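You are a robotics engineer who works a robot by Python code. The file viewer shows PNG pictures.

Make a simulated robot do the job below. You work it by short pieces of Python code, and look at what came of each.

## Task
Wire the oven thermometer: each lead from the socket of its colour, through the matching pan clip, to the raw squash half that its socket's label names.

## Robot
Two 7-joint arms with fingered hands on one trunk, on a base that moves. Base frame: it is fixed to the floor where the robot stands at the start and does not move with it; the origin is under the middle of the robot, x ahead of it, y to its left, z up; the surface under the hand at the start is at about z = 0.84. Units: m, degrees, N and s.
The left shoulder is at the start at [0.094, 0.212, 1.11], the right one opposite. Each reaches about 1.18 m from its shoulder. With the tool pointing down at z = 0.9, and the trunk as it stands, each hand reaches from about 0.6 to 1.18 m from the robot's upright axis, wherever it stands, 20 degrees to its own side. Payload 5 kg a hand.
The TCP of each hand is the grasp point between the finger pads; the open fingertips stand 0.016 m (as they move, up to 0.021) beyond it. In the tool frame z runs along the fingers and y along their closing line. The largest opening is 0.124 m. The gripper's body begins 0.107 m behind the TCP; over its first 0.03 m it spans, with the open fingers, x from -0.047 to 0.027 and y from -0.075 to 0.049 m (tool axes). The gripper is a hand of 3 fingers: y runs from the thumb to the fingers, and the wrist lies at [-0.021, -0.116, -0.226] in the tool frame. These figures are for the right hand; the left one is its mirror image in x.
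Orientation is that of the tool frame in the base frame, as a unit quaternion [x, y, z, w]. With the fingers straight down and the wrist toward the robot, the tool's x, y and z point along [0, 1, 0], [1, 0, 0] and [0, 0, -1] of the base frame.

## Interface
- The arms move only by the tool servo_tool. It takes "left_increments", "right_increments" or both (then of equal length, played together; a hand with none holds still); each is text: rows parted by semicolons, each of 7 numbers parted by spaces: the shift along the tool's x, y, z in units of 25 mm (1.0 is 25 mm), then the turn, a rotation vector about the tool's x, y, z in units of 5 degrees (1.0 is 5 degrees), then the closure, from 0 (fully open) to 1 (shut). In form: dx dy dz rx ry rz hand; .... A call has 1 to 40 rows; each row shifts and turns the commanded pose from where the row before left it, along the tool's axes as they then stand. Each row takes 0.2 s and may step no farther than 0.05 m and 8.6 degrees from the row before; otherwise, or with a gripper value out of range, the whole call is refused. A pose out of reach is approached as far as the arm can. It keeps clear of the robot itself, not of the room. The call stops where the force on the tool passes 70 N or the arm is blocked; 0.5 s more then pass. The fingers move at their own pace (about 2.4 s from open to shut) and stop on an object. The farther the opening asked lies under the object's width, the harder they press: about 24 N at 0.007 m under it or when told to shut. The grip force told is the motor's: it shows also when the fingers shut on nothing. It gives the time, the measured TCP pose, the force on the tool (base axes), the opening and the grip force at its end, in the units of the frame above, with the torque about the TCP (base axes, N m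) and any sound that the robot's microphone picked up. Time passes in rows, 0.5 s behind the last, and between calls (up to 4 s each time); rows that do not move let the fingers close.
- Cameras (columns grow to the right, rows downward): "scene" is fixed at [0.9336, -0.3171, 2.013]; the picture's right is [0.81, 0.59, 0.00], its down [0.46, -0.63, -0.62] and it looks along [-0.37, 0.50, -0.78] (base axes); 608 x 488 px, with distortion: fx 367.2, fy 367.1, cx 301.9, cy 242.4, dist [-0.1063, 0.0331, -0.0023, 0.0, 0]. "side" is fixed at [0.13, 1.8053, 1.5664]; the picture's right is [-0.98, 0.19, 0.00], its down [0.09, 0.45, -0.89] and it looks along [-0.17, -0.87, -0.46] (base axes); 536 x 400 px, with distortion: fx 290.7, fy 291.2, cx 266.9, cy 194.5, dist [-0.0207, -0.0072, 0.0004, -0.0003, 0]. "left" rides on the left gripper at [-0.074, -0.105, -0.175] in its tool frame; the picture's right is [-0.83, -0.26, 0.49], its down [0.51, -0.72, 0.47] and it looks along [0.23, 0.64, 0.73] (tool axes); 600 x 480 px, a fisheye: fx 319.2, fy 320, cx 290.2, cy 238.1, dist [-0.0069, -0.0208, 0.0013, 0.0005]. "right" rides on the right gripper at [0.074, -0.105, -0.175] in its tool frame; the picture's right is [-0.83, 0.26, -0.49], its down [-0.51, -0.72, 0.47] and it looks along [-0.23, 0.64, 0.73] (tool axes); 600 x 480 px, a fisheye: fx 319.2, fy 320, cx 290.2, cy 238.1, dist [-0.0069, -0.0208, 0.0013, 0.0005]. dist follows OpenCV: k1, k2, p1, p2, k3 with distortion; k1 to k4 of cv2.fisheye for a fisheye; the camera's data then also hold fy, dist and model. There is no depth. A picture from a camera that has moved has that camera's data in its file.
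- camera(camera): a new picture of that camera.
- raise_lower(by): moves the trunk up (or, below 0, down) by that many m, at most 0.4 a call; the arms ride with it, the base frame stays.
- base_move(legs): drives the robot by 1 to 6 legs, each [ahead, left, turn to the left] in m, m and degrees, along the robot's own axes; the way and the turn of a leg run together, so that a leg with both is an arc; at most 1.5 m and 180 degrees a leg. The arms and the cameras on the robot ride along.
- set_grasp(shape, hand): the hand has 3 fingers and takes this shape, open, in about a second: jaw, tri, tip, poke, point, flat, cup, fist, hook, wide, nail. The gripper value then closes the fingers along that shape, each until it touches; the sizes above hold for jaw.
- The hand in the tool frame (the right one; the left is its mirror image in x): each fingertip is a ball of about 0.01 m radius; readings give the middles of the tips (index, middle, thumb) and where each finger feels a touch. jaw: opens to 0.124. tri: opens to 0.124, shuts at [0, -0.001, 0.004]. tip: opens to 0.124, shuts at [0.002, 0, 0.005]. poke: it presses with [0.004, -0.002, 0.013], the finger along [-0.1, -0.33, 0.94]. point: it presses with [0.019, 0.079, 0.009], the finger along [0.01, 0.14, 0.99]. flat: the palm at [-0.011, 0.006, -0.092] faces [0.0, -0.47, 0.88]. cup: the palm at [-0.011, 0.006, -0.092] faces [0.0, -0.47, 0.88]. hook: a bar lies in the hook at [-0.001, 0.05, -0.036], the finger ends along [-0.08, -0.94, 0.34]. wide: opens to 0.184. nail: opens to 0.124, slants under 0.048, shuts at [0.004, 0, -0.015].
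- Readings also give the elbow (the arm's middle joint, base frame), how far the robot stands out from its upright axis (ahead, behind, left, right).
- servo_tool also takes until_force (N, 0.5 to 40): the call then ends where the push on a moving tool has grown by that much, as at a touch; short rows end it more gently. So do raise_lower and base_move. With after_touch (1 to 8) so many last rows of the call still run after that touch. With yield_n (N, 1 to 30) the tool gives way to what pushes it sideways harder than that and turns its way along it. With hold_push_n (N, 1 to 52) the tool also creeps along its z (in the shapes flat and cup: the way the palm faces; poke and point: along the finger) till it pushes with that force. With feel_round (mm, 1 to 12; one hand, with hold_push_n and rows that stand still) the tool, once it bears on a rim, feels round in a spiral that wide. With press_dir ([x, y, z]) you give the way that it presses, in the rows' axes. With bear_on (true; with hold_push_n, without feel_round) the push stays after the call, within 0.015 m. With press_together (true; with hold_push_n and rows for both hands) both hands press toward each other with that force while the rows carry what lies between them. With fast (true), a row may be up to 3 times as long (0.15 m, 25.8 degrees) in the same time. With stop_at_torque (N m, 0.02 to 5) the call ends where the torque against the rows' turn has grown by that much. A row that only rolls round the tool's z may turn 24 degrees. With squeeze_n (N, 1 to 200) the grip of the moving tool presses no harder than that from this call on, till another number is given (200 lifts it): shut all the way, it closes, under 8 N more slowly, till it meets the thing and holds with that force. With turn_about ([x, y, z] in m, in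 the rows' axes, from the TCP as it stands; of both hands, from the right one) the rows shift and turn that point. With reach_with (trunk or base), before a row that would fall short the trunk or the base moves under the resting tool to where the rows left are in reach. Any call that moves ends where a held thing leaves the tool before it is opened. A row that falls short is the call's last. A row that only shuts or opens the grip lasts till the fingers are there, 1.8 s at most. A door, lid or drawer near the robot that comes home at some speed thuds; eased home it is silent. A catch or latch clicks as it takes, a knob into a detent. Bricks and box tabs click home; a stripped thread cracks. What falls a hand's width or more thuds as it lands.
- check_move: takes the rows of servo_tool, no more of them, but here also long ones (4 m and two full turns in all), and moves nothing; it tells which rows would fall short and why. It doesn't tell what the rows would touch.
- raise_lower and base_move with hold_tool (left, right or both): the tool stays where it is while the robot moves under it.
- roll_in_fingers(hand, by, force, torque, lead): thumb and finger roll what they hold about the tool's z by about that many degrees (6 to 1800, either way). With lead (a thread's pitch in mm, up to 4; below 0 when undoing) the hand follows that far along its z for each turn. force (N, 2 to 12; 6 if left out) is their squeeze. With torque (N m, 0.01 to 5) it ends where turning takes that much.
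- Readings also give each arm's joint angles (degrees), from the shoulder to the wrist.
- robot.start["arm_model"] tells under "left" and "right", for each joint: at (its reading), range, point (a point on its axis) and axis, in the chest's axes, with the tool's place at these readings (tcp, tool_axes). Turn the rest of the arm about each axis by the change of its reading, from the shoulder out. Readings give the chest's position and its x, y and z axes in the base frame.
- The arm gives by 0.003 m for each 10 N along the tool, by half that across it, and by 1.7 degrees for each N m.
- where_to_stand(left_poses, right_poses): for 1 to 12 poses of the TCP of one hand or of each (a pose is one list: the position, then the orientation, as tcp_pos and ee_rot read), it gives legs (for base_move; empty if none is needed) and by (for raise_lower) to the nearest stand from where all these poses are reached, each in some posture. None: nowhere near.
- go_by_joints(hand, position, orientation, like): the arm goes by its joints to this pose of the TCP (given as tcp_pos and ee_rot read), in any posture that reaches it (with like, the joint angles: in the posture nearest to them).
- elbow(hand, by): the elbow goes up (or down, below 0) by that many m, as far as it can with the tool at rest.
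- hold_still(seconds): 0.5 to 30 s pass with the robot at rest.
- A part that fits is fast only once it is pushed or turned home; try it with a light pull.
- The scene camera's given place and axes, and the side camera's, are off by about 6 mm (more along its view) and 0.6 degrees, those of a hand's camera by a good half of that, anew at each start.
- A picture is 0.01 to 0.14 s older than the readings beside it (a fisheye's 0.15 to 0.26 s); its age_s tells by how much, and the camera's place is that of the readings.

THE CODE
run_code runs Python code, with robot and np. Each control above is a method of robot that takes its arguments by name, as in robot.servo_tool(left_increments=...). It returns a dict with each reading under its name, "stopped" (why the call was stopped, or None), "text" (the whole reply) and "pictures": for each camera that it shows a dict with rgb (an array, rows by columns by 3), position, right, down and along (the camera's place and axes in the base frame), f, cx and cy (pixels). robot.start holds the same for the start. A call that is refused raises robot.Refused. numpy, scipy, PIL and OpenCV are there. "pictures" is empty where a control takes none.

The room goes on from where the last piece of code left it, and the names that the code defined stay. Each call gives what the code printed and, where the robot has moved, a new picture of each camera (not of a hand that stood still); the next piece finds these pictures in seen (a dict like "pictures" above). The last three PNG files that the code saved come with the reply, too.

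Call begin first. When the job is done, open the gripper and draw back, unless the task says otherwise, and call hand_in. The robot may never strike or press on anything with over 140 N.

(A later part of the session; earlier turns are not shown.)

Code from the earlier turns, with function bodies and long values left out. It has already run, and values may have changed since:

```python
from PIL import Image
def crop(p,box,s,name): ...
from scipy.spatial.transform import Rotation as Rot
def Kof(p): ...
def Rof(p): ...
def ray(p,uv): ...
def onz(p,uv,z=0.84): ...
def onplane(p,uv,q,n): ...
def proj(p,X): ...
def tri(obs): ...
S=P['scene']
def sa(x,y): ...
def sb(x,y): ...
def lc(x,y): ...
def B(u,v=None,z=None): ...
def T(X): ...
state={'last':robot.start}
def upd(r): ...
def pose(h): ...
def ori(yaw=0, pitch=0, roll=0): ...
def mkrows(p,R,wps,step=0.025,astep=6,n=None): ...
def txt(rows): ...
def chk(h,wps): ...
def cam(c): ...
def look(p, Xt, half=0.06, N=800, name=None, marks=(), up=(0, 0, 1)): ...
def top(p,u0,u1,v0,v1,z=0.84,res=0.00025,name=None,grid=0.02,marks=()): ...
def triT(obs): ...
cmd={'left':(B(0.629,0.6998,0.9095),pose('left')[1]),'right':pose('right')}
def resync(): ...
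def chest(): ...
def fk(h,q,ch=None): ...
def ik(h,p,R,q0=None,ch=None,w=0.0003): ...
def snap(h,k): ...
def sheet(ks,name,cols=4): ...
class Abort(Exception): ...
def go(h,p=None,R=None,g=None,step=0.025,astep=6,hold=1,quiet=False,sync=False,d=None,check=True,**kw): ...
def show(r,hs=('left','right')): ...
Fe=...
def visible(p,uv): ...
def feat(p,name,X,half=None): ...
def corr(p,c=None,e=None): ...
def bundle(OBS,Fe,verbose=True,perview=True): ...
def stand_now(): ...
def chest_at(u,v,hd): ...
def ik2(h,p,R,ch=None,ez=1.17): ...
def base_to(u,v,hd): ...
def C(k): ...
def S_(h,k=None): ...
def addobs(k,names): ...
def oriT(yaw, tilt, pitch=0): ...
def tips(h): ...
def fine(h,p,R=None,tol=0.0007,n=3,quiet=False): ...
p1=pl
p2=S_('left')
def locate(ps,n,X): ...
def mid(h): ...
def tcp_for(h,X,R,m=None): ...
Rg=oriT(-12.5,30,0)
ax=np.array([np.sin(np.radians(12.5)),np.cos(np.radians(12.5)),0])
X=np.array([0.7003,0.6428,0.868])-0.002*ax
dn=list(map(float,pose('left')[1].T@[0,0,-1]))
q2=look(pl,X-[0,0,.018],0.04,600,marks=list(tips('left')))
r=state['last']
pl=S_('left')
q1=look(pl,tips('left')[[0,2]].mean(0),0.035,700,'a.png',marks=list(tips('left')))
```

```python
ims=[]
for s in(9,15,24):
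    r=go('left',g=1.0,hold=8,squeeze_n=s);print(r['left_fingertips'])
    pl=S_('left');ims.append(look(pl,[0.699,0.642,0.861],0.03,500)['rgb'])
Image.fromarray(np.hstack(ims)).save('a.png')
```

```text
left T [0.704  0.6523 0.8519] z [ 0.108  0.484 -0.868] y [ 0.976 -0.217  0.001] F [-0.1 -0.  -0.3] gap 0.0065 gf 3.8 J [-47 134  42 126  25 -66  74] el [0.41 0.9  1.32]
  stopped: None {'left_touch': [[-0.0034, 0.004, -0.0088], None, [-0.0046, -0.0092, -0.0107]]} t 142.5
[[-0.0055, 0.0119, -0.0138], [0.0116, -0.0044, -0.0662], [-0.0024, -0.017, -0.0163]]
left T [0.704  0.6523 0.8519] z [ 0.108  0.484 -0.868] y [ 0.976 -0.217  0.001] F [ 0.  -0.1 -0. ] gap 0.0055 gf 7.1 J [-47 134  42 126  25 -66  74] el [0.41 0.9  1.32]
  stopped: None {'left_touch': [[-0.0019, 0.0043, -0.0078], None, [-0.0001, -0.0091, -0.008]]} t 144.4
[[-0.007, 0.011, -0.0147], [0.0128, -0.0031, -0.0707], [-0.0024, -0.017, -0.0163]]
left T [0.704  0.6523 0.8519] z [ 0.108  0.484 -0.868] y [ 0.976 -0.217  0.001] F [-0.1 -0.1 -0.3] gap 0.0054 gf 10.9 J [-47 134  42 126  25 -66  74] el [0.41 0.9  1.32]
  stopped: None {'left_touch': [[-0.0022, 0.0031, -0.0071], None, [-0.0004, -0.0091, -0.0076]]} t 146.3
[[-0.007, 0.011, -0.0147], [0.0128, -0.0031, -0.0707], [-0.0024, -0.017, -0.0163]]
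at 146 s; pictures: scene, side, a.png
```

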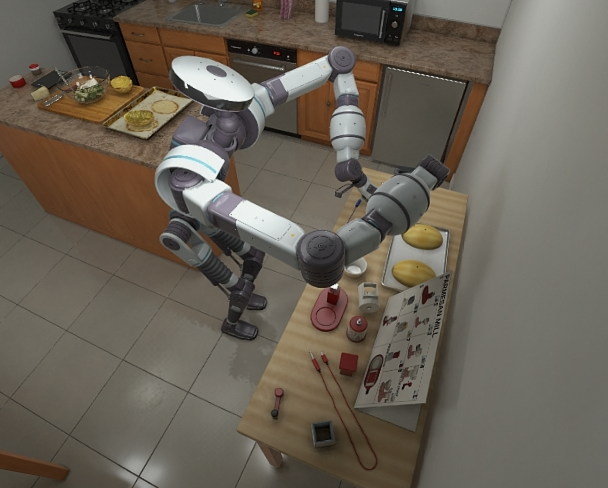

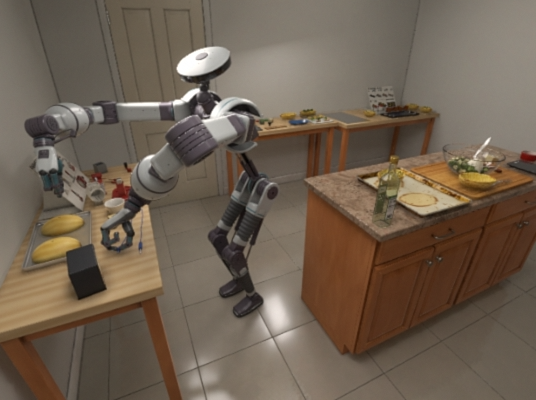

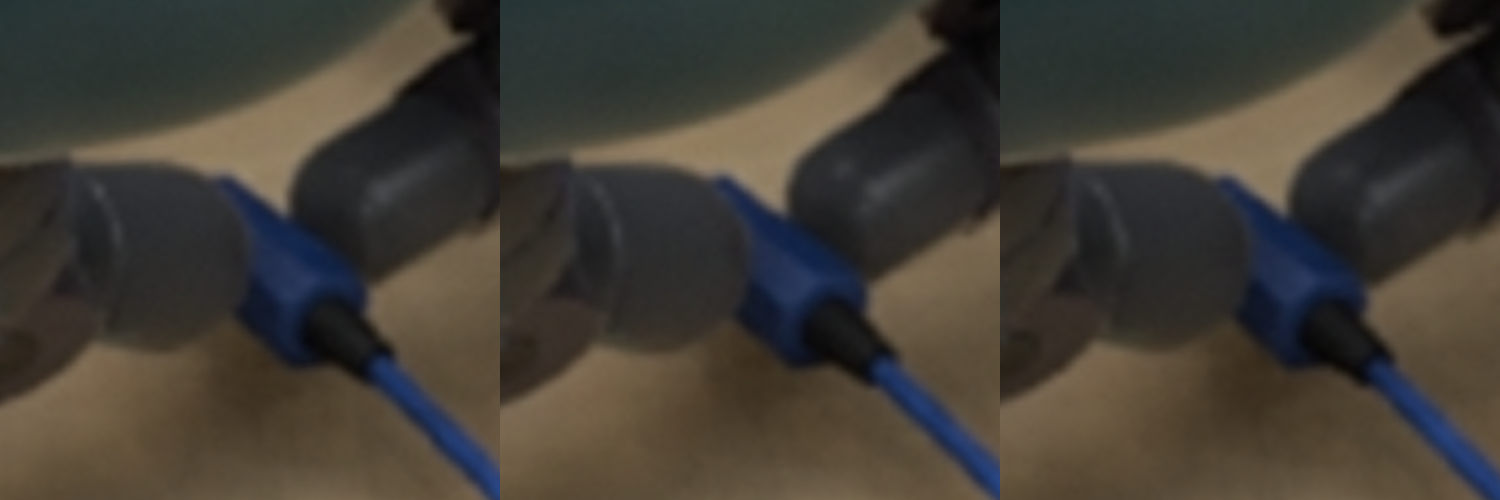

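```python
Rg_=pose('left')[1]
mP=Rg_.T@(B([0.6995,0.6425,0.858])-pose('left')[0]);print('plug centre in tool',mP)
def lp(X,yaw,tilt=30,**kw):
    R=oriT(yaw,tilt);return go('left',tcp_for('left',X,R,mP),R,**kw)
lp((0.70,0.65,0.878),-12.5,step=0.008)
lp((0.705,0.70,0.878),-45,step=0.008,astep=4)
lp((0.715,0.732,0.878),-80.2,step=0.008,astep=4,hold=3)
go('right',(0.76,0.60,0.97),ori(70,20),hold=3)
pr=S_('right');pl=S_('left')
Xp=T(pose('left')[0]+pose('left')[1]@mP)
q1=look(pr,Xp+[0.02,0,0],0.045,750,marks=[Xp,Fe['sB']]);q2=look(pl,Xp,0.045,750,marks=[Xp,Fe['sB']])
Image.fromarray(np.hstack([q1['vis'],q2['vis']])).save('a.png')
```

```text
plug centre in tool [-0.0062 -0.0023 -0.0106]
left T [0.7058 0.6618 0.8705] z [ 0.108  0.484 -0.868] y [ 0.976 -0.217  0.001] F [ 0.3 -0.4 -0.1] gap 0.0053 gf 10.9 J [-45 133  42 126  27 -65  72] el [0.4  0.91 1.33]
  stopped: None {'left_touch': [[-0.0022, 0.004, -0.0071], None, [0.0001, -0.0092, -0.0082]]} t 147.3
left T [0.7146 0.7072 0.8708] z [ 0.363  0.35  -0.863] y [ 0.705 -0.709  0.008] F [-0.7  0.7  0. ] gap 0.005 gf 11.3 J [-35 122  30 122  17 -28  47] el [0.3  0.95 1.35]
  stopped: None {'left_touch': [[-0.0017, 0.0041, -0.007], None, [-0.0009, -0.0106, -0.0073]]} t 149.7
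left T [0.727  0.7334 0.8711] z [ 0.494  0.085 -0.865] y [ 0.167 -0.986 -0.002] F [ 0.2  0.2 -0. ] gap 0.0042 gf 11.0 J [-29 126  18 108   9  15  32] el [0.32 0.94 1.39]
  stopped: None {'left_touch': [[-0.0012, 0.0041, -0.007], None, [-0.0007, -0.0088, -0.008]]} t 152.1
right T [0.7608 0.5988 0.9694] z [ 0.118  0.318 -0.941] y [0.318 0.885 0.339] F [0.2 0.3 0.1] gap 0.0145 gf 0.1 J [104  29 -89 106  54 -35  30] el [ 0.66 -0.02  1.16]
  stopped: None {'left_touch': [[-0.0018, 0.004, -0.0071], None, [-0.0013, -0.0091, -0.0086]]} t 154.4
at 154 s; pictures: scene, right, left, side, a.png
```

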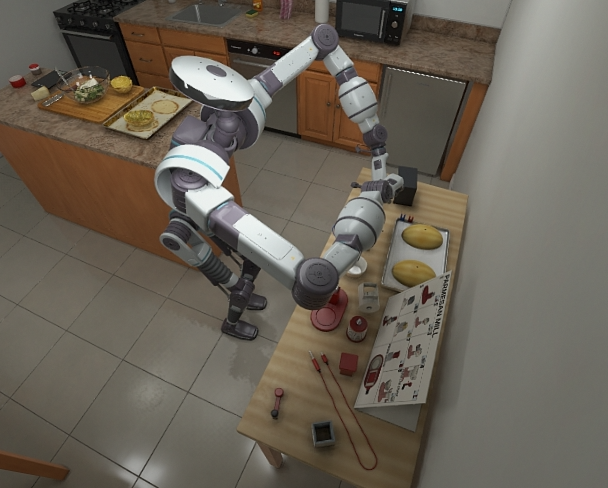

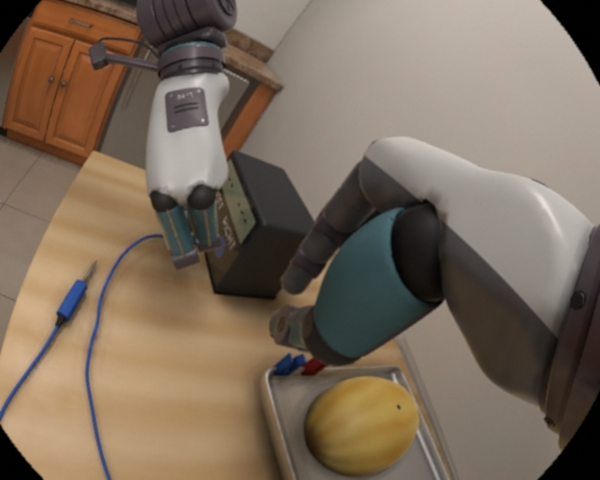

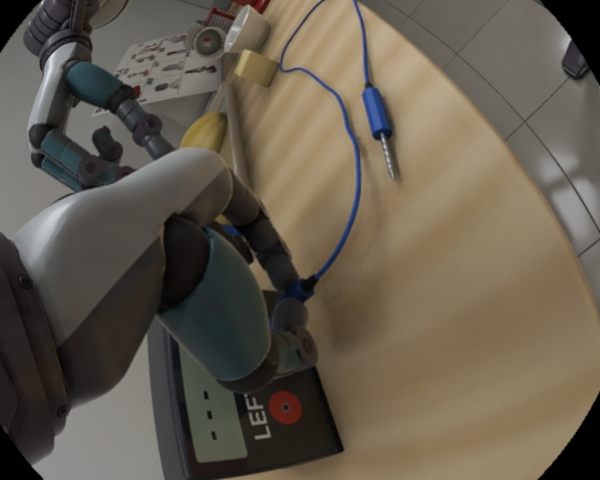

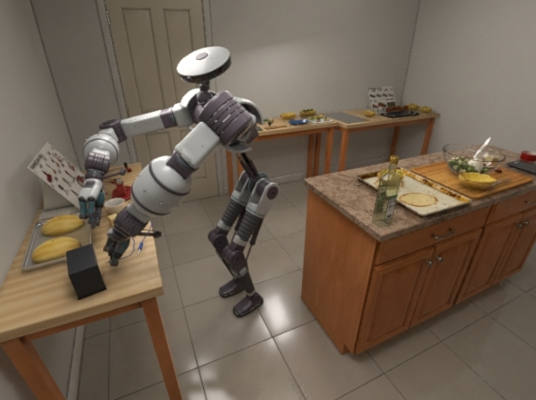

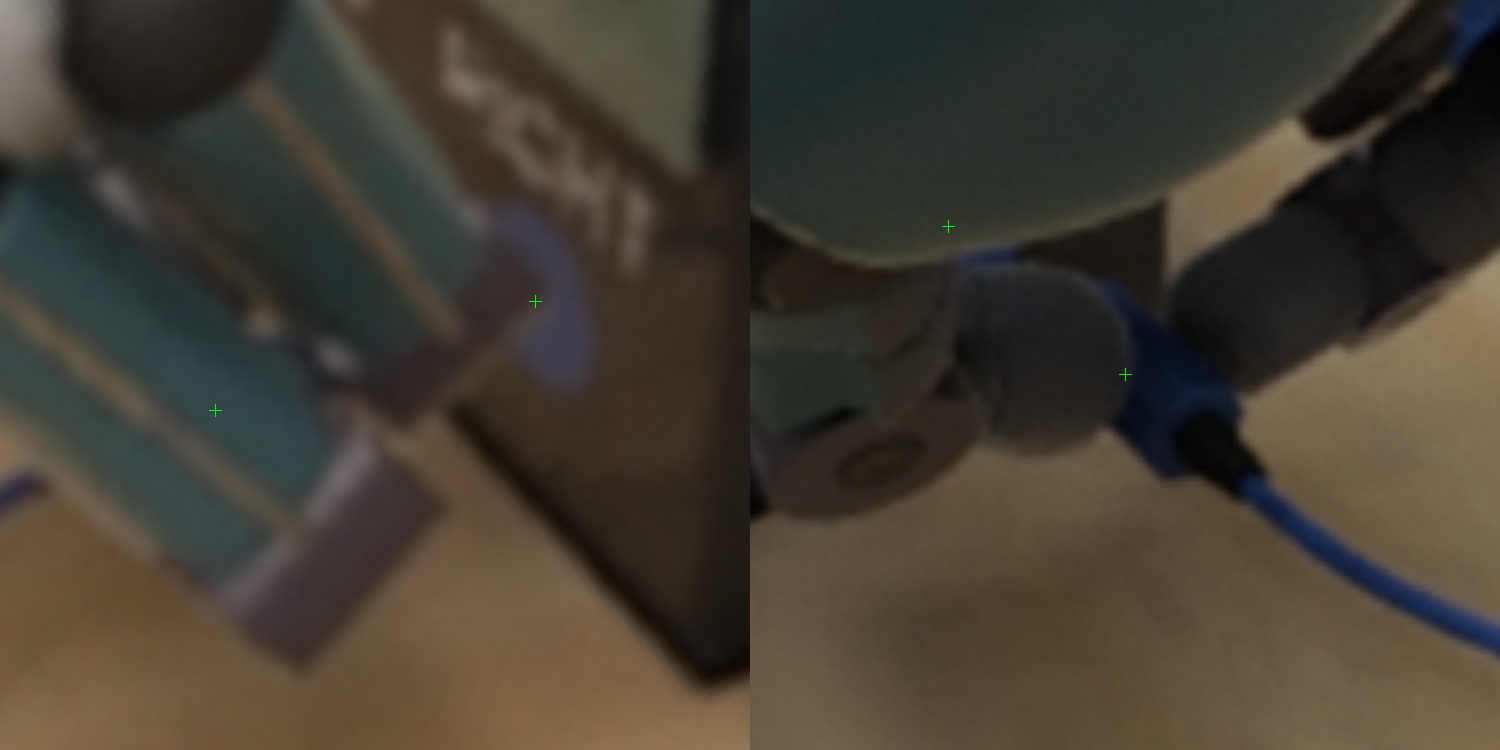

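```python
CAMOFF={'left':np.array([-0.074,-0.105,-0.175]),'right':np.array([0.074,-0.105,-0.175])}
def tcp_cam(h,Xc,R): return np.array(Xc)-T(R@CAMOFF[h])
def spheres(h,p,R,q=None,tipsT=None):
    s=1 if h=='right' else -1
    loc=[((0,0.018,0.002),.012),((0,-0.018,0.002),.012),((0.004*s,0.04,-0.025),.016),((-0.014*s,0.04,-0.04),.016),((0,-0.04,-0.03),.016),((0,-0.05,-0.07),.022),((-0.005*s,0.035,-0.08),.03),((-0.008*s,-0.01,-0.115),.04),((-0.012*s,-0.06,-0.15),.04),((-0.018*s,-0.095,-0.19),.04),((-0.021*s,-0.116,-0.226),.055),((0.074*s,-0.105,-0.18),.02),((0.04*s,-0.10,-0.19),.015)]
    out=[(np.array(p)+T(R@np.array(c)),r,'hand%d'%i) for i,(c,r) in enumerate(loc)]
    if q is not None:
        pts=fk(h,q)[2];e=T(pts[3]);w=T(pts[5]);e2=T(pts[4])
        out+=[(e,.075,'elbow'),(e2,.085,'fore0'),(e2+(w-e2)*.25,.09,'fore1'),(e2+(w-e2)*.5,.07,'fore2'),(e2+(w-e2)*.75,.05,'fore3'),(w,.055,'wr')]
    return out
BOX={'table':((0.825,0.25,0.82),(0.257,0.645,0.0213),0),'therm':((0.7935,0.7765,0.894),(0.04,0.07,0.053),9.8),'pan':((0.913,0.44,0.85),(0.113,0.178,0.013),0),
'sqL':((0.92,0.54,0.87),(0.07,0.045,0.032),0),'sqR':((0.92,0.36,0.87),(0.07,0.045,0.032),0),'clips':((0.84,0.612,0.87),(0.028,0.006,0.018),0),'cheese':((0.716,0.4075,0.86),(0.025,0.025,0.022),0),'bowl':((0.711,0.279,0.865),(0.048,0.048,0.027),0),
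'post':((0.6766,0.124,0.89),(0.022,0.022,0.055),0),'millbase':((0.675,0.08,0.85),(0.05,0.09,0.015),0),'housing':((0.80,0.155,0.89),(0.04,0.045,0.056),0),'drum':((0.79,0.036,0.885),(0.032,0.032,0.05),0),'redbox':((0.802,-0.098,0.873),(0.03,0.03,0.033),0),'hopper':((0.805,-0.317,0.872),(0.03,0.03,0.032),0),'crank':((0.645,-0.28,0.858),(0.025,0.05,0.018),0),'wall':((1.2,0.3,1.2),(0.11,2,1),0)}
def dbox(X,b):
    c,hs,yaw=b;d=Rot.from_euler('z',-yaw,degrees=True).apply(X-np.array(c));q=np.abs(d)-hs
    return np.linalg.norm(np.maximum(q,0))+min(q.max(),0)
def dsign(X):
    a=np.array([0.865,0.842]);b=np.array([1.015,1.11]);x=np.array([X[0],X[2]]);t=np.clip((x-a)@(b-a)/((b-a)@(b-a)),0,1)
    return np.hypot(np.linalg.norm(x-a-t*(b-a)),max(0,X[1]-0.22,-0.205-X[1]))
def clear(h,p,R,n=4,pr=True):
    q,e,ea=ik(h,p,R);sp=spheres(h,p,R,q);o='left' if h=='right' else 'right'
    so=spheres(o,T(pose(o)[0]),pose(o)[1],state['last'][o+'_joint angles'])
    D={}
    for c,r,nm in sp:
        for k,d in [(k,dbox(c,b)) for k,b in BOX.items()]+[('sign',dsign(c))]+[('other',min(np.linalg.norm(c-c2)-r2 for c2,r2,_ in so))]:
            if k not in D or d-r<D[k][0]: D[k]=(d-r,nm)
    l=sorted(D.items(),key=lambda kv:kv[1][0])[:n]
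    if pr: print(h,np.round(p,3),'J',q.round(0).astype(int),'ik %.3f'%e,[(k,round(d,3),nm) for k,(d,nm) in l])
    return l[0][1][0]
def clearpath(h,p,R,n=6):
    p0,R0_=pose(h);p0=T(p0);rv=Rot.from_matrix(R0_.T@R).as_rotvec()
    return [round(clear(h,p0+(np.array(p)-p0)*t,R0_@Rot.from_rotvec(rv*t).as_matrix(),pr=(t==1)),3) for t in np.linspace(0,1,n+1)[1:]]
Rv1=ori(95,30);Pv1=tcp_cam('right',(0.785,0.61,1.09),Rv1)
Rv2=ori(80,45);Pv2=tcp_cam('right',(0.785,0.50,0.975),Rv2)
print(clearpath('right',Pv2,Rv2));clear('right',Pv1,Rv1)
print(clearpath('right',(0.82,0.62,1.02),ori(80,30)))
```

```text
right [0.892 0.682 0.926] J [ 107   17 -107   72   41   18   43] ik 0.000 [('sqL', 0.018, 'hand5'), ('clips', 0.022, 'hand4'), ('therm', 0.04, 'hand2'), ('pan', 0.042, 'hand4')]
[0.062, 0.046, 0.037, 0.023, 0.025, 0.018]
right [0.843 0.794 0.991] J [100   2 -77  58 119 -39 -55] ik 0.000 [('therm', 0.023, 'hand1'), ('post', 0.116, 'elbow'), ('other', 0.118, 'hand4'), ('housing', 0.123, 'fore0')]
right [0.82 0.62 1.02] J [ 99  28 -78  94  85 -29 -11] ik 0.000 [('therm', 0.097, 'hand0'), ('housing', 0.102, 'fore1'), ('sqL', 0.102, 'hand1'), ('post', 0.102, 'fore0')]
[0.073, 0.08, 0.083, 0.087, 0.091, 0.097]
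at 154 s; pictures: none, as the robot has not moved
```

```python
go('right',(0.82,0.62,1.02),ori(80,30))
go('right',Pv1,Rv1,hold=3);pa=S_('right')
go('right',(0.87,0.68,1.02),ori(80,40))
go('right',Pv2+[0,0,0.01],Rv2,hold=3);pb=S_('right')
Xp=T(pose('left')[0]+pose('left')[1]@mP);axS=np.array([np.cos(np.radians(9.8)),np.sin(np.radians(9.8)),0])
q1=look(pa,Xp+0.02*axS,0.035,750,marks=[Xp,Xp+0.026*axS,Fe['sB']]);q2=look(pb,Xp+0.02*axS,0.035,750,marks=[Xp,Xp+0.026*axS,Fe['sB']])
Image.fromarray(np.hstack([q1['vis'],q2['vis']])).save('a.png')
```

```text
right T [0.8196 0.6196 1.0215] z [ 0.088  0.493 -0.866] y [0.155 0.852 0.501] F [0.2 0.9 1.1] gap 0.0145 gf 0.0 J [110  28 -92  95  94 -18 -10] el [ 0.67 -0.01  1.2 ]
  stopped: None {'left_touch': [[-0.0015, 0.0035, -0.0072], None, [-0.0007, -0.0088, -0.0086]]} t 155.9
right T [0.8445 0.7937 0.9906] z [-0.045  0.501 -0.864] y [-0.073  0.861  0.503] F [ 0.3 -0.  -0.4] gap 0.0145 gf 0.0 J [ 99   2 -74  58 116 -40 -54] el [0.65 0.2  1.12]
  stopped: None {'left_touch': [[-0.003, 0.0036, -0.0076], None, [-0.0015, -0.0088, -0.0071]]} t 158.3
right T [0.8704 0.6778 1.0205] z [ 0.108  0.633 -0.767] y [0.131 0.756 0.642] F [0.9 0.4 0.4] gap 0.0145 gf 0.0 J [ 98  21 -79  82 109 -19 -37] el [0.66 0.05 1.11]
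  stopped: None {'left_touch': [[-0.0034, 0.0037, -0.0068], None, [-0.0005, -0.0088, -0.0077]]} t 160.0
right T [0.8929 0.6813 0.9383] z [ 0.118  0.697 -0.707] y [0.127 0.696 0.707] F [0.2 0.3 0. ] gap 0.0145 gf 0.1 J [ 83  16 -64  72 116 -25 -62] el [0.61 0.08 1.01]
  stopped: None {'left_touch': [[-0.0027, 0.0031, -0.0062], None, [-0.0012, -0.009, -0.0072]]} t 161.5
at 162 s; pictures: scene, right, side, a.png
```

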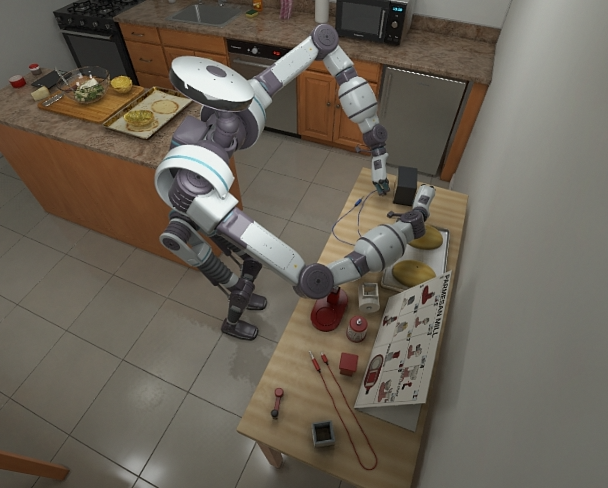

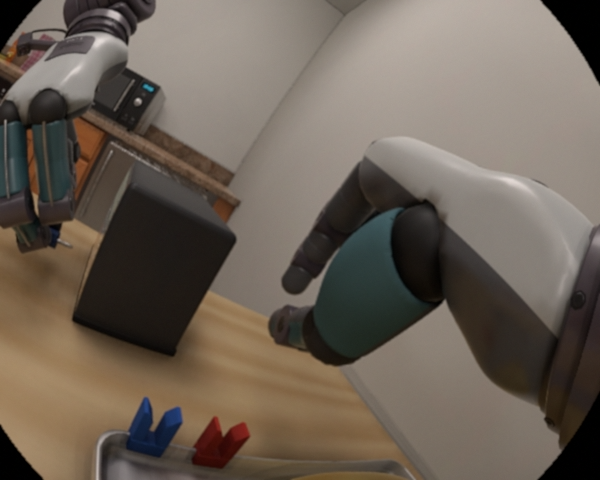

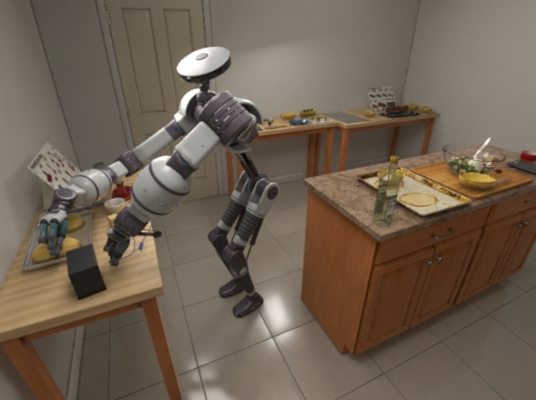

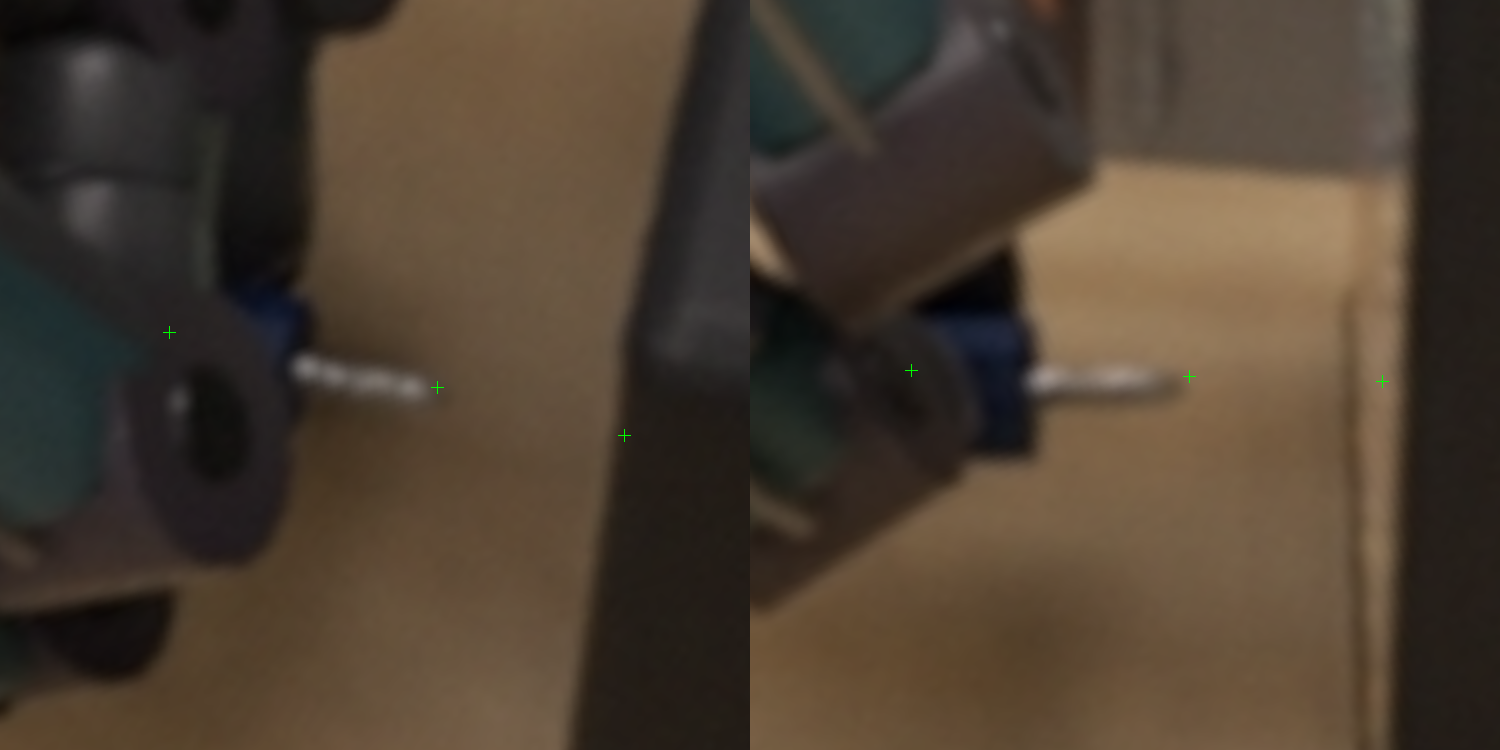

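```python
pts=fk('right',state['last']['right_joint angles'])[2];print(np.array([T(x) for x in pts]))
clear('right',T(pose('right')[0]),pose('right')[1])
sc1=seen['scene']
r=upd(robot.elbow(hand='right',by=0.15));show(r,('right',));cmd['right']=pose('right')
sc2=cam('scene')
def cmp_scene(ps,box=(280,240,400,370),s=4,name='a.png'):
    Image.fromarray(np.hstack([np.array(Image.fromarray(p['rgb']).crop(box).resize(((box[2]-box[0])*s,(box[3]-box[1])*s),Image.BICUBIC)) for p in ps])).save(name)
cmp_scene([S,sc1,sc2])
print(triT([(q1,(432,392)),(q2,(1178-750,383))]),triT([(q1,(292,366)),(q2,(1030-750,385))]))
```

```text
[[0.1889 0.1857 1.2513]
 [0.2038 0.1033 1.2513]
 [0.3243 0.0859 1.1753]
 [0.6156 0.0785 1.0064]
 [0.7152 0.1844 0.9951]
 [0.8722 0.4396 1.0149]
 [0.8817 0.4933 1.0072]]
right [0.893 0.681 0.938] J [ 83  16 -64  72 116 -25 -62] ik 0.000 [('post', -0.019, 'fore0'), ('housing', -0.018, 'fore0'), ('bowl', 0.019, 'fore1'), ('sqL', 0.03, 'hand5')]
right T [0.8927 0.6818 0.9353] z [ 0.123  0.698 -0.705] y [0.122 0.694 0.709] F [ 0.   0.2 -0.4] gap 0.0145 gf 0.1 J [ 95  19 -84  72 159 -16 -90] el [0.65 0.06 1.08]
  stopped: None {'left_touch': [[-0.0031, 0.0041, -0.0062], None, [-0.0016, -0.0092, -0.0064]], 'right hand out of reach, approached as far as the arm can': 'row 1'} t 163.1
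(array([0.741 , 0.7379, 0.8765]), [0.0003, 0.0003]) (array([0.7275, 0.7356, 0.8759]), [0.0004, 0.0004])
at 163 s; pictures: scene, side, a.png
```

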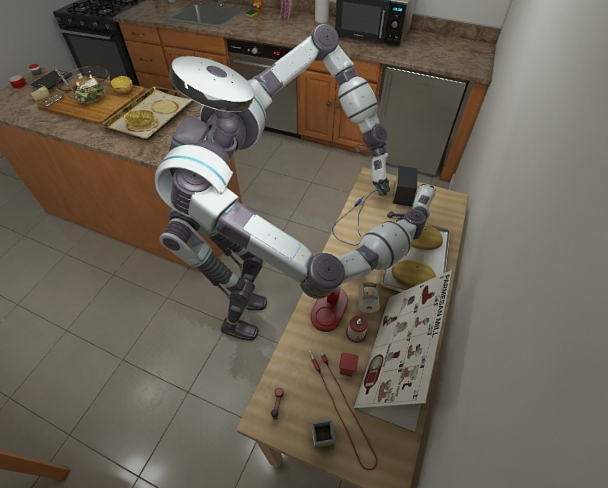

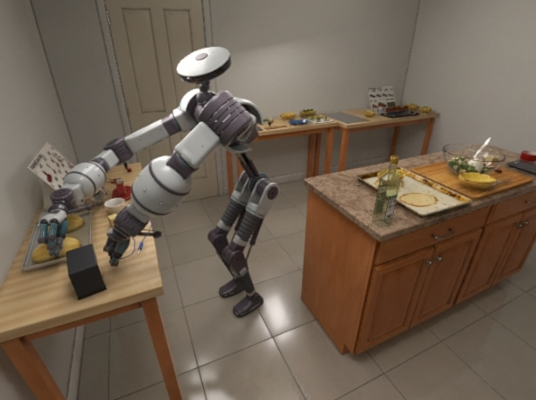

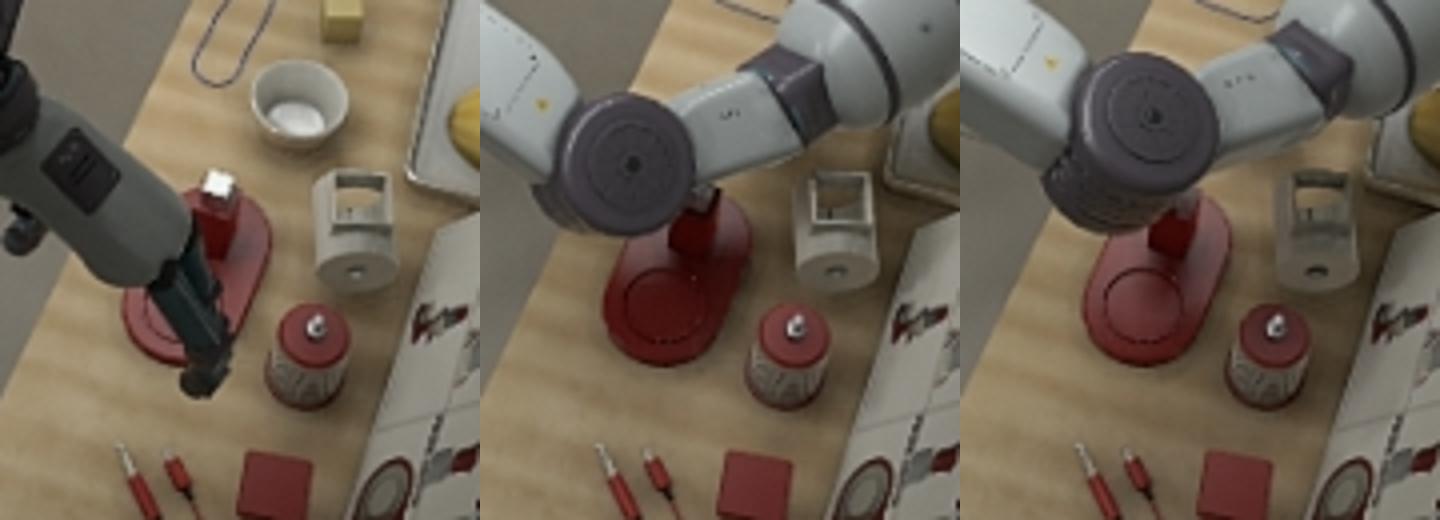

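```python
def gs(h,p=None,R=None,chunk=0.06,achunk=20,zel=1.10,hold=2,**kw):
    # guarded move: in pieces, keeping the elbow up
    p0,Rc=cmd[h];p0=T(p0);p1=p0 if p is None else np.array(p,float);R1=Rc if R is None else R
    rv=Rot.from_matrix(Rc.T@R1).as_rotvec()
    n=max(1,int(np.ceil(np.linalg.norm(p1-p0)/chunk)),int(np.ceil(np.degrees(np.linalg.norm(rv))/achunk)))
    for i in range(1,n+1):
        r=go(h,p0+(p1-p0)*i/n,Rc@Rot.from_rotvec(rv*i/n).as_matrix(),hold=hold if i==n else 0,quiet=True,**kw)
        ez=r[h+'_elbow'][2]
        if ez<zel:
            r=upd(robot.elbow(hand=h,by=float(zel+0.05-ez)));print('   elbow %.3f -> %.3f'%(ez,r[h+'_elbow'][2]),[k for k in r if 'reach' in k])
            if any('reach' in k for k in r): cmd[h]=pose(h)
    show(r,(h,));return r
def show(r,hs=('left','right')):
    for h in hs:
        p,R=pose(h)
        F=r.get(h+'_mean force',r[h+'_force'])
        print(h,'T',T(p),'z',T(R[:,2]).round(3),'y',T(R[:,1]).round(3),'F',T(F).round(1),'gap',r[h+'_finger_gap'],'gf',r[h+'_grasp_force'],'J',np.round(r[h+'_joint angles']).astype(int),'el',T(r[h+'_elbow']).round(2),r.get(h+'_touch',''))
    ex={k:v for k,v in r.items() if k not in robot.start and k!='pictures' and 'mean force' not in k and 'allow a turn' not in k and '_touch' not in k and not k.startswith('stopped in')}
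    if r['stopped'] or ex: print('  stopped:',r['stopped'],ex,'t',r['clock'])
tipw=np.array([0.7410,0.7379,0.8765]);mTip=pose('left')[1].T@(B(tipw)-pose('left')[0]);print(mTip)
gs('right',(0.88,0.66,0.99),ori(85,35))
Rv3=ori(88,35);Pv3=tcp_cam('right',(0.745,0.43,1.02),Rv3);print(clearpath('right',Pv3,Rv3))
gs('right',Pv3,Rv3,hold=3);pc=S_('right')
q3=look(pc,tipw+0.005*axS,0.03,750,'a.png',marks=[tipw,Fe['sB']])
```

```text
[ 0.0153 -0.0023  0.0026]
right T [0.8788 0.6615 0.9896] z [ 0.049  0.572 -0.819] y [0.073 0.816 0.574] F [-0.  -0.2 -0.2] gap 0.0145 gf 0.0 J [107  21 -93  76 143 -20 -64] el [0.68 0.05 1.17] 
right [0.825 0.614 0.937] J [102  27 -93  86 141 -19 -68] ik 0.000 [('sqL', 0.025, 'hand1'), ('clips', 0.025, 'hand1'), ('pan', 0.05, 'hand1'), ('housing', 0.059, 'fore1')]
[0.055, 0.053, 0.047, 0.039, 0.03, 0.025]
right T [0.8269 0.6147 0.9389] z [ 0.023  0.571 -0.821] y [0.031 0.82  0.572] F [-0.2 -0.3  0. ] gap 0.0145 gf 0.1 J [101  27 -91  86 136 -20 -64] el [ 0.65 -0.01  1.13]
at 167 s; pictures: scene, right, side, a.png
```

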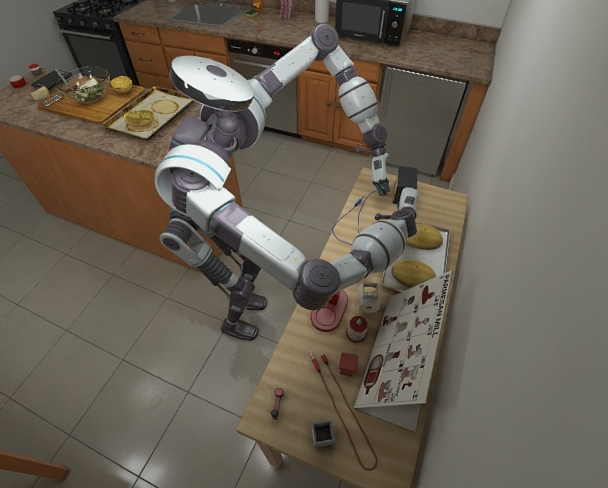

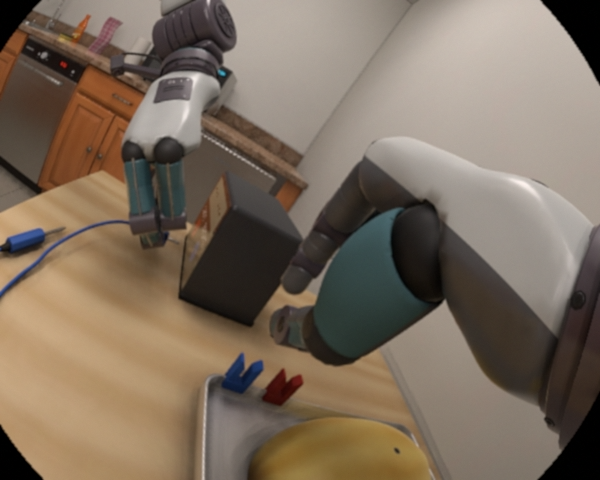

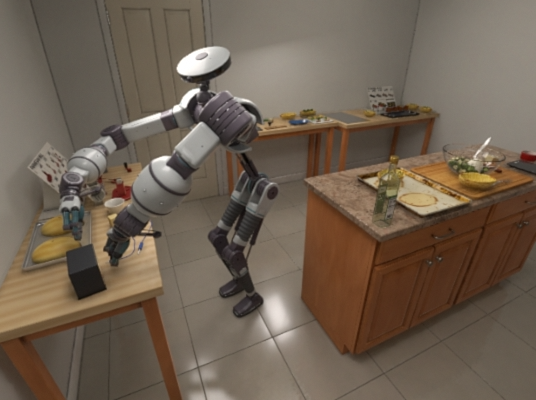

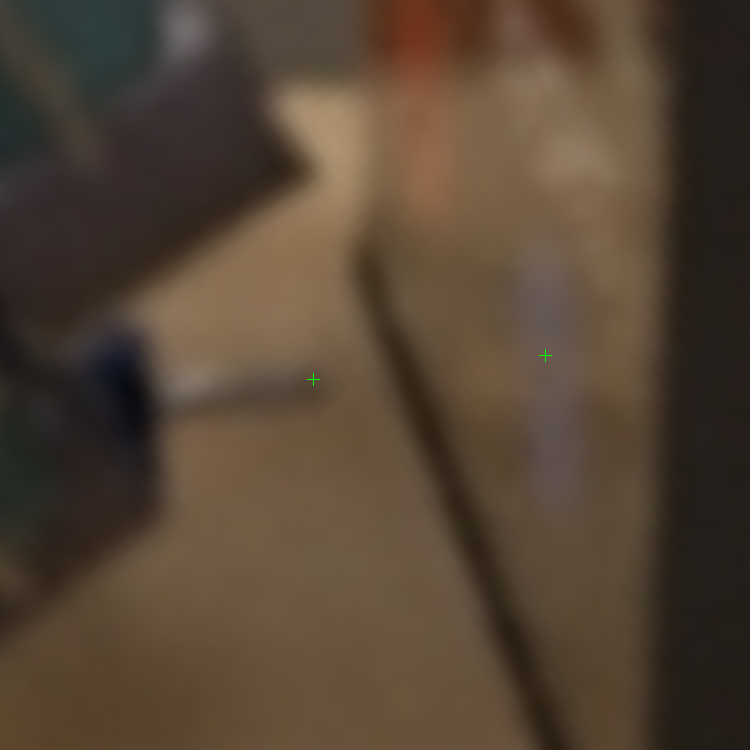

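```python
def tipL(): return T(pose('left')[0]+pose('left')[1]@mTip)
latS=np.array([-axS[1],axS[0],0])
def rel(X,s): 
    d=X-s;return 'ax %.4f lat %.4f z %.4f'%(d@axS,d@latS,d[2])
sB=np.array([0.7595,0.7399,0.8765])
go('left',d=0.013*axS-0.001*latS,step=0.003,hold=3);print(rel(tipL(),sB))
pc=S_('right');q3=look(pc,sB-0.01*axS,0.03,600,marks=[tipL(),sB])
r=go('left',d=0.02*axS,step=0.001,until_force=3);print(rel(tipL(),sB))
pc=S_('right');q4=look(pc,sB-0.01*axS,0.03,600,marks=[tipL(),sB])
Image.fromarray(np.hstack([q3['vis'],q4['vis']])).save('a.png')
```

```text
left T [0.7402 0.7346 0.8707] z [ 0.492  0.084 -0.867] y [ 0.168 -0.986  0.   ] F [-0.3 -0.3 -0.2] gap 0.0042 gf 10.3 J [-31 127  20 106  10  15  33] el [0.33 0.93 1.38] [[-0.003, 0.0032, -0.0062], None, [-0.0008, -0.008, -0.0076]]
ax -0.0054 lat 0.0004 z -0.0004
   (resync; err 0.0089 0.1)
left T [0.7498 0.7378 0.8709] z [ 0.494  0.086 -0.865] y [ 0.169 -0.986 -0.001] F [0.1 2.4 0.4] gap 0.004 gf 18.4 J [-32 128  20 104  10  16  33] el [0.33 0.93 1.39] [[-0.0036, 0.0041, -0.0066], None, [-0.0015, -0.0091, -0.007]]
  stopped: stopped in row 12 (left hand): the force on the tool changed by as much as was asked; the commanded pose now lies on the row's line, as far along as the tool got {} t 171.5
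ax 0.0046 lat 0.0018 z -0.0002
at 172 s; pictures: scene, left, side, a.png
```

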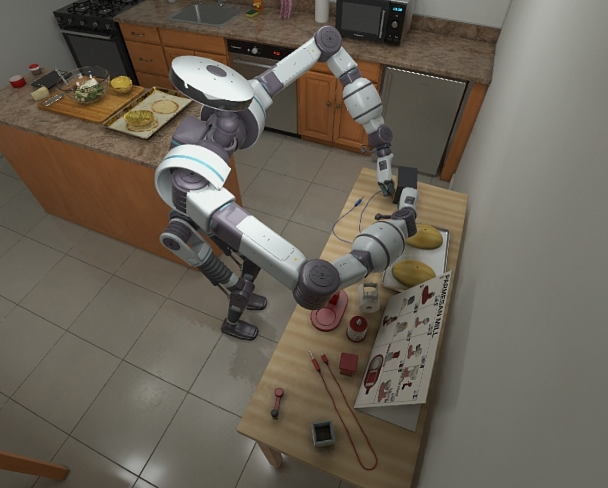

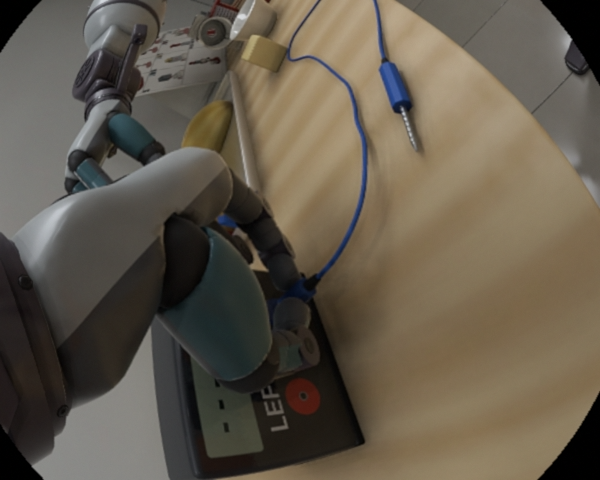

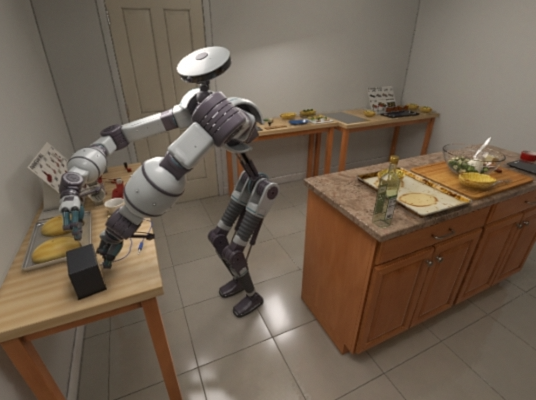

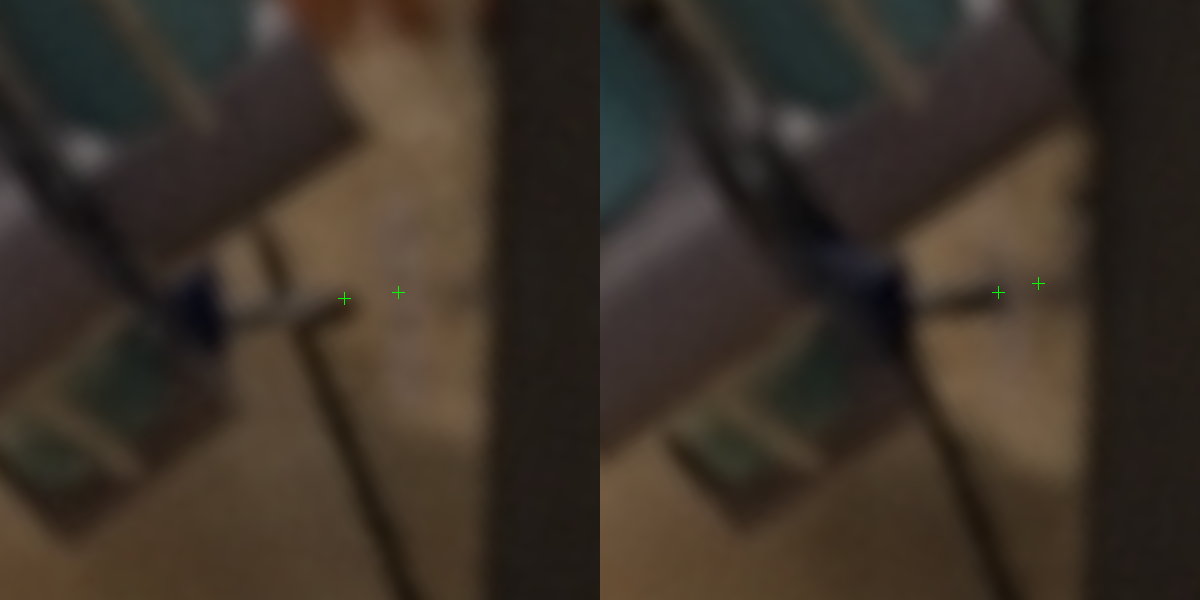

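```python
r=go('left',d=0.001*latS,hold=3);print(rel(tipL(),sB))
r=go('left',d=0.010*axS,step=0.001,until_force=6,hold=2);print(rel(tipL(),sB))
pc=S_('right');q4=look(pc,sB-0.01*axS,0.03,600,marks=[tipL(),sB])
pl=S_('left');q5=look(pl,sB-0.01*axS,0.07,600,marks=[Fe['sR']])
Image.fromarray(np.hstack([q4['vis'],q5['vis']])).save('a.png')
```

```text
left T [0.7476 0.7377 0.8701] z [ 0.492  0.084 -0.867] y [ 0.168 -0.986  0.   ] F [-1.3  1.2 -2.1] gap 0.0038 gf 24.1 J [-31 128  20 104  10  16  33] el [0.33 0.93 1.39] [[-0.0027, 0.0036, -0.0071], None, [0.0001, -0.0088, -0.0063]]
ax 0.0024 lat 0.0021 z -0.0010
   (resync; err 0.0081 0.2)
left T [0.7517 0.7383 0.8712] z [ 0.492  0.084 -0.867] y [ 0.168 -0.986  0.   ] F [-0.7  0.7 -0.4] gap 0.0036 gf 25.0 J [-32 128  20 104  10  16  33] el [0.33 0.93 1.38] [[-0.0036, 0.004, -0.0069], None, [0.0001, -0.009, -0.0058]]
  stopped: stopped in row 7 (left hand): the force on the tool changed by as much as was asked; the commanded pose now lies on the row's line, as far along as the tool got {} t 174.6
ax 0.0065 lat 0.0020 z 0.0001
at 175 s; pictures: scene, side, a.png
```

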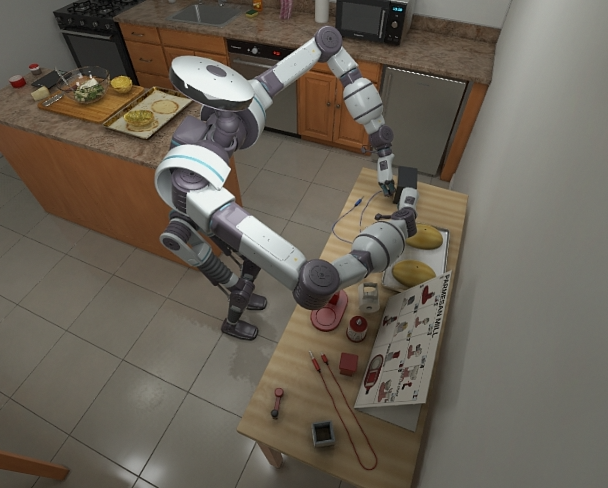

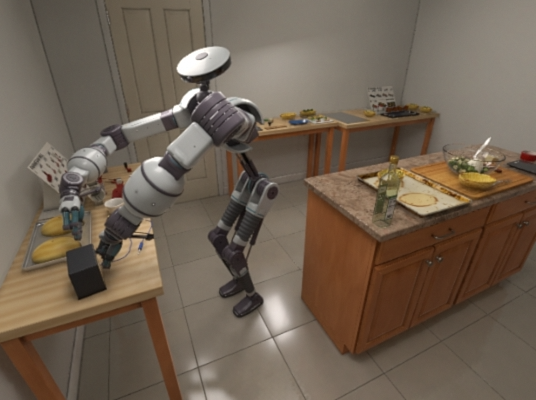

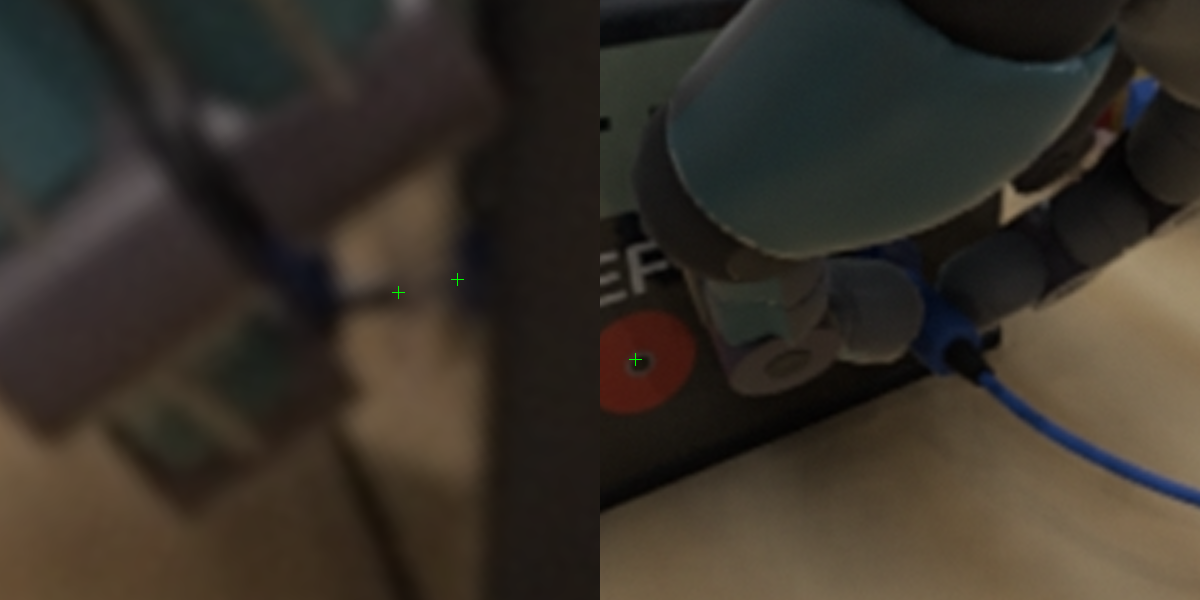

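```python
def tdir(h,v): return list(map(float,pose(h)[1].T@B(v)))
r=go('left',hold=8,hold_push_n=6,press_dir=tdir('left',axS));print(rel(tipL(),sB));print(r['text'])
print('F',T(r['left_force']),'M',T(r['left_torque']))
pc=S_('right');q4=look(pc,sB-0.01*axS,0.03,600,marks=[tipL(),sB])
pl=S_('left');q5=look(pl,sB-0.01*axS,0.07,600,marks=[Fe['sR']])
Image.fromarray(np.hstack([q4['vis'],q5['vis']])).save('a.png')
```

```text
(resync; err 0.0021 0.3)
left T [0.7524 0.7367 0.8725] z [ 0.494  0.081 -0.866] y [ 0.164 -0.986  0.002] F [-3.9 -1.3 -0.4] gap 0.0031 gf 24.3 J [-32 128  20 103  10  17  33] el [0.34 0.93 1.39] [[-0.001, 0.0046, -0.0067], [0.0263, 0.0282, -0.0319], [-0.0005, -0.0089, -0.0049]]
ax 0.0070 lat 0.0003 z 0.0014
clock: 176.6
left_tcp_pos: [0.5581, 0.893, 0.8725]
left_ee_rot: [0.946, 0.193, 0.254, -0.051]
left_force: [-4.8, -3.7, -1.2]
left_mean force: [-3.51, -2.17, -0.36]
left_torque: [0.02, -0.05, 0.01]
left_finger_gap: 0.0031
left_grasp_force: 24.3
left_shape: nail
left_fingertips: [[-0.0061, 0.0107, -0.0138], [0.0112, -0.0027, -0.0716], [-0.0053, -0.0175, -0.0156]]
left_touch: [[-0.001, 0.0046, -0.0067], [0.0263, 0.0282, -0.0319], [-0.0005, -0.0089, -0.0049]]
left_joint angles: [-31.8, 128.4, 20.4, 103.4, 10.4, 16.7, 33.2]
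left_elbow: [0.1084, 0.9822, 1.3852]
right_tcp_pos: [0.6589, 0.7914, 0.9394]
right_ee_rot: [-0.095, 0.949, 0.298, -0.029]
right_force: [0.9, -0.5, 0.1]
right_mean force: [-0.01, 0.05, -0.18]
right_torque: [0.01, 0.0, 0.0]
right_finger_gap: 0.0145
right_grasp_force: 0.0
right_shape: tip
right_fingertips: [[0.0025, 0.0162, 0.0052], [-0.0127, -0.0041, -0.0566], [0.0008, -0.0164, 0.003]]
right_joint angles: [100.7, 27.3, -90.7, 85.8, 136.4, -20.0, -64.0]
right_elbow: [0.6379, 0.148, 1.1324]
left joints allow a turn about the tool's z of: [220.0, -40.0]
trunk travel left (down, up): [-0.444, 0.119]
robot x, y, heading: [0.0258, 0.3124, 23.7]
stands out: [0.811, 0.26, 0.674, 0.479]
chest position: [0.0721, 0.3341, 1.2594]
chest axes: [[0.8208, 0.3629, -0.4411], [-0.4043, 0.9146, 0.0002], [0.4035, 0.1782, 0.8974]]
F [-5.5354 -2.4676 -1.2   ] M [ 0.0077 -0.0533  0.01  ]
at 177 s; pictures: scene, side, a.png
```

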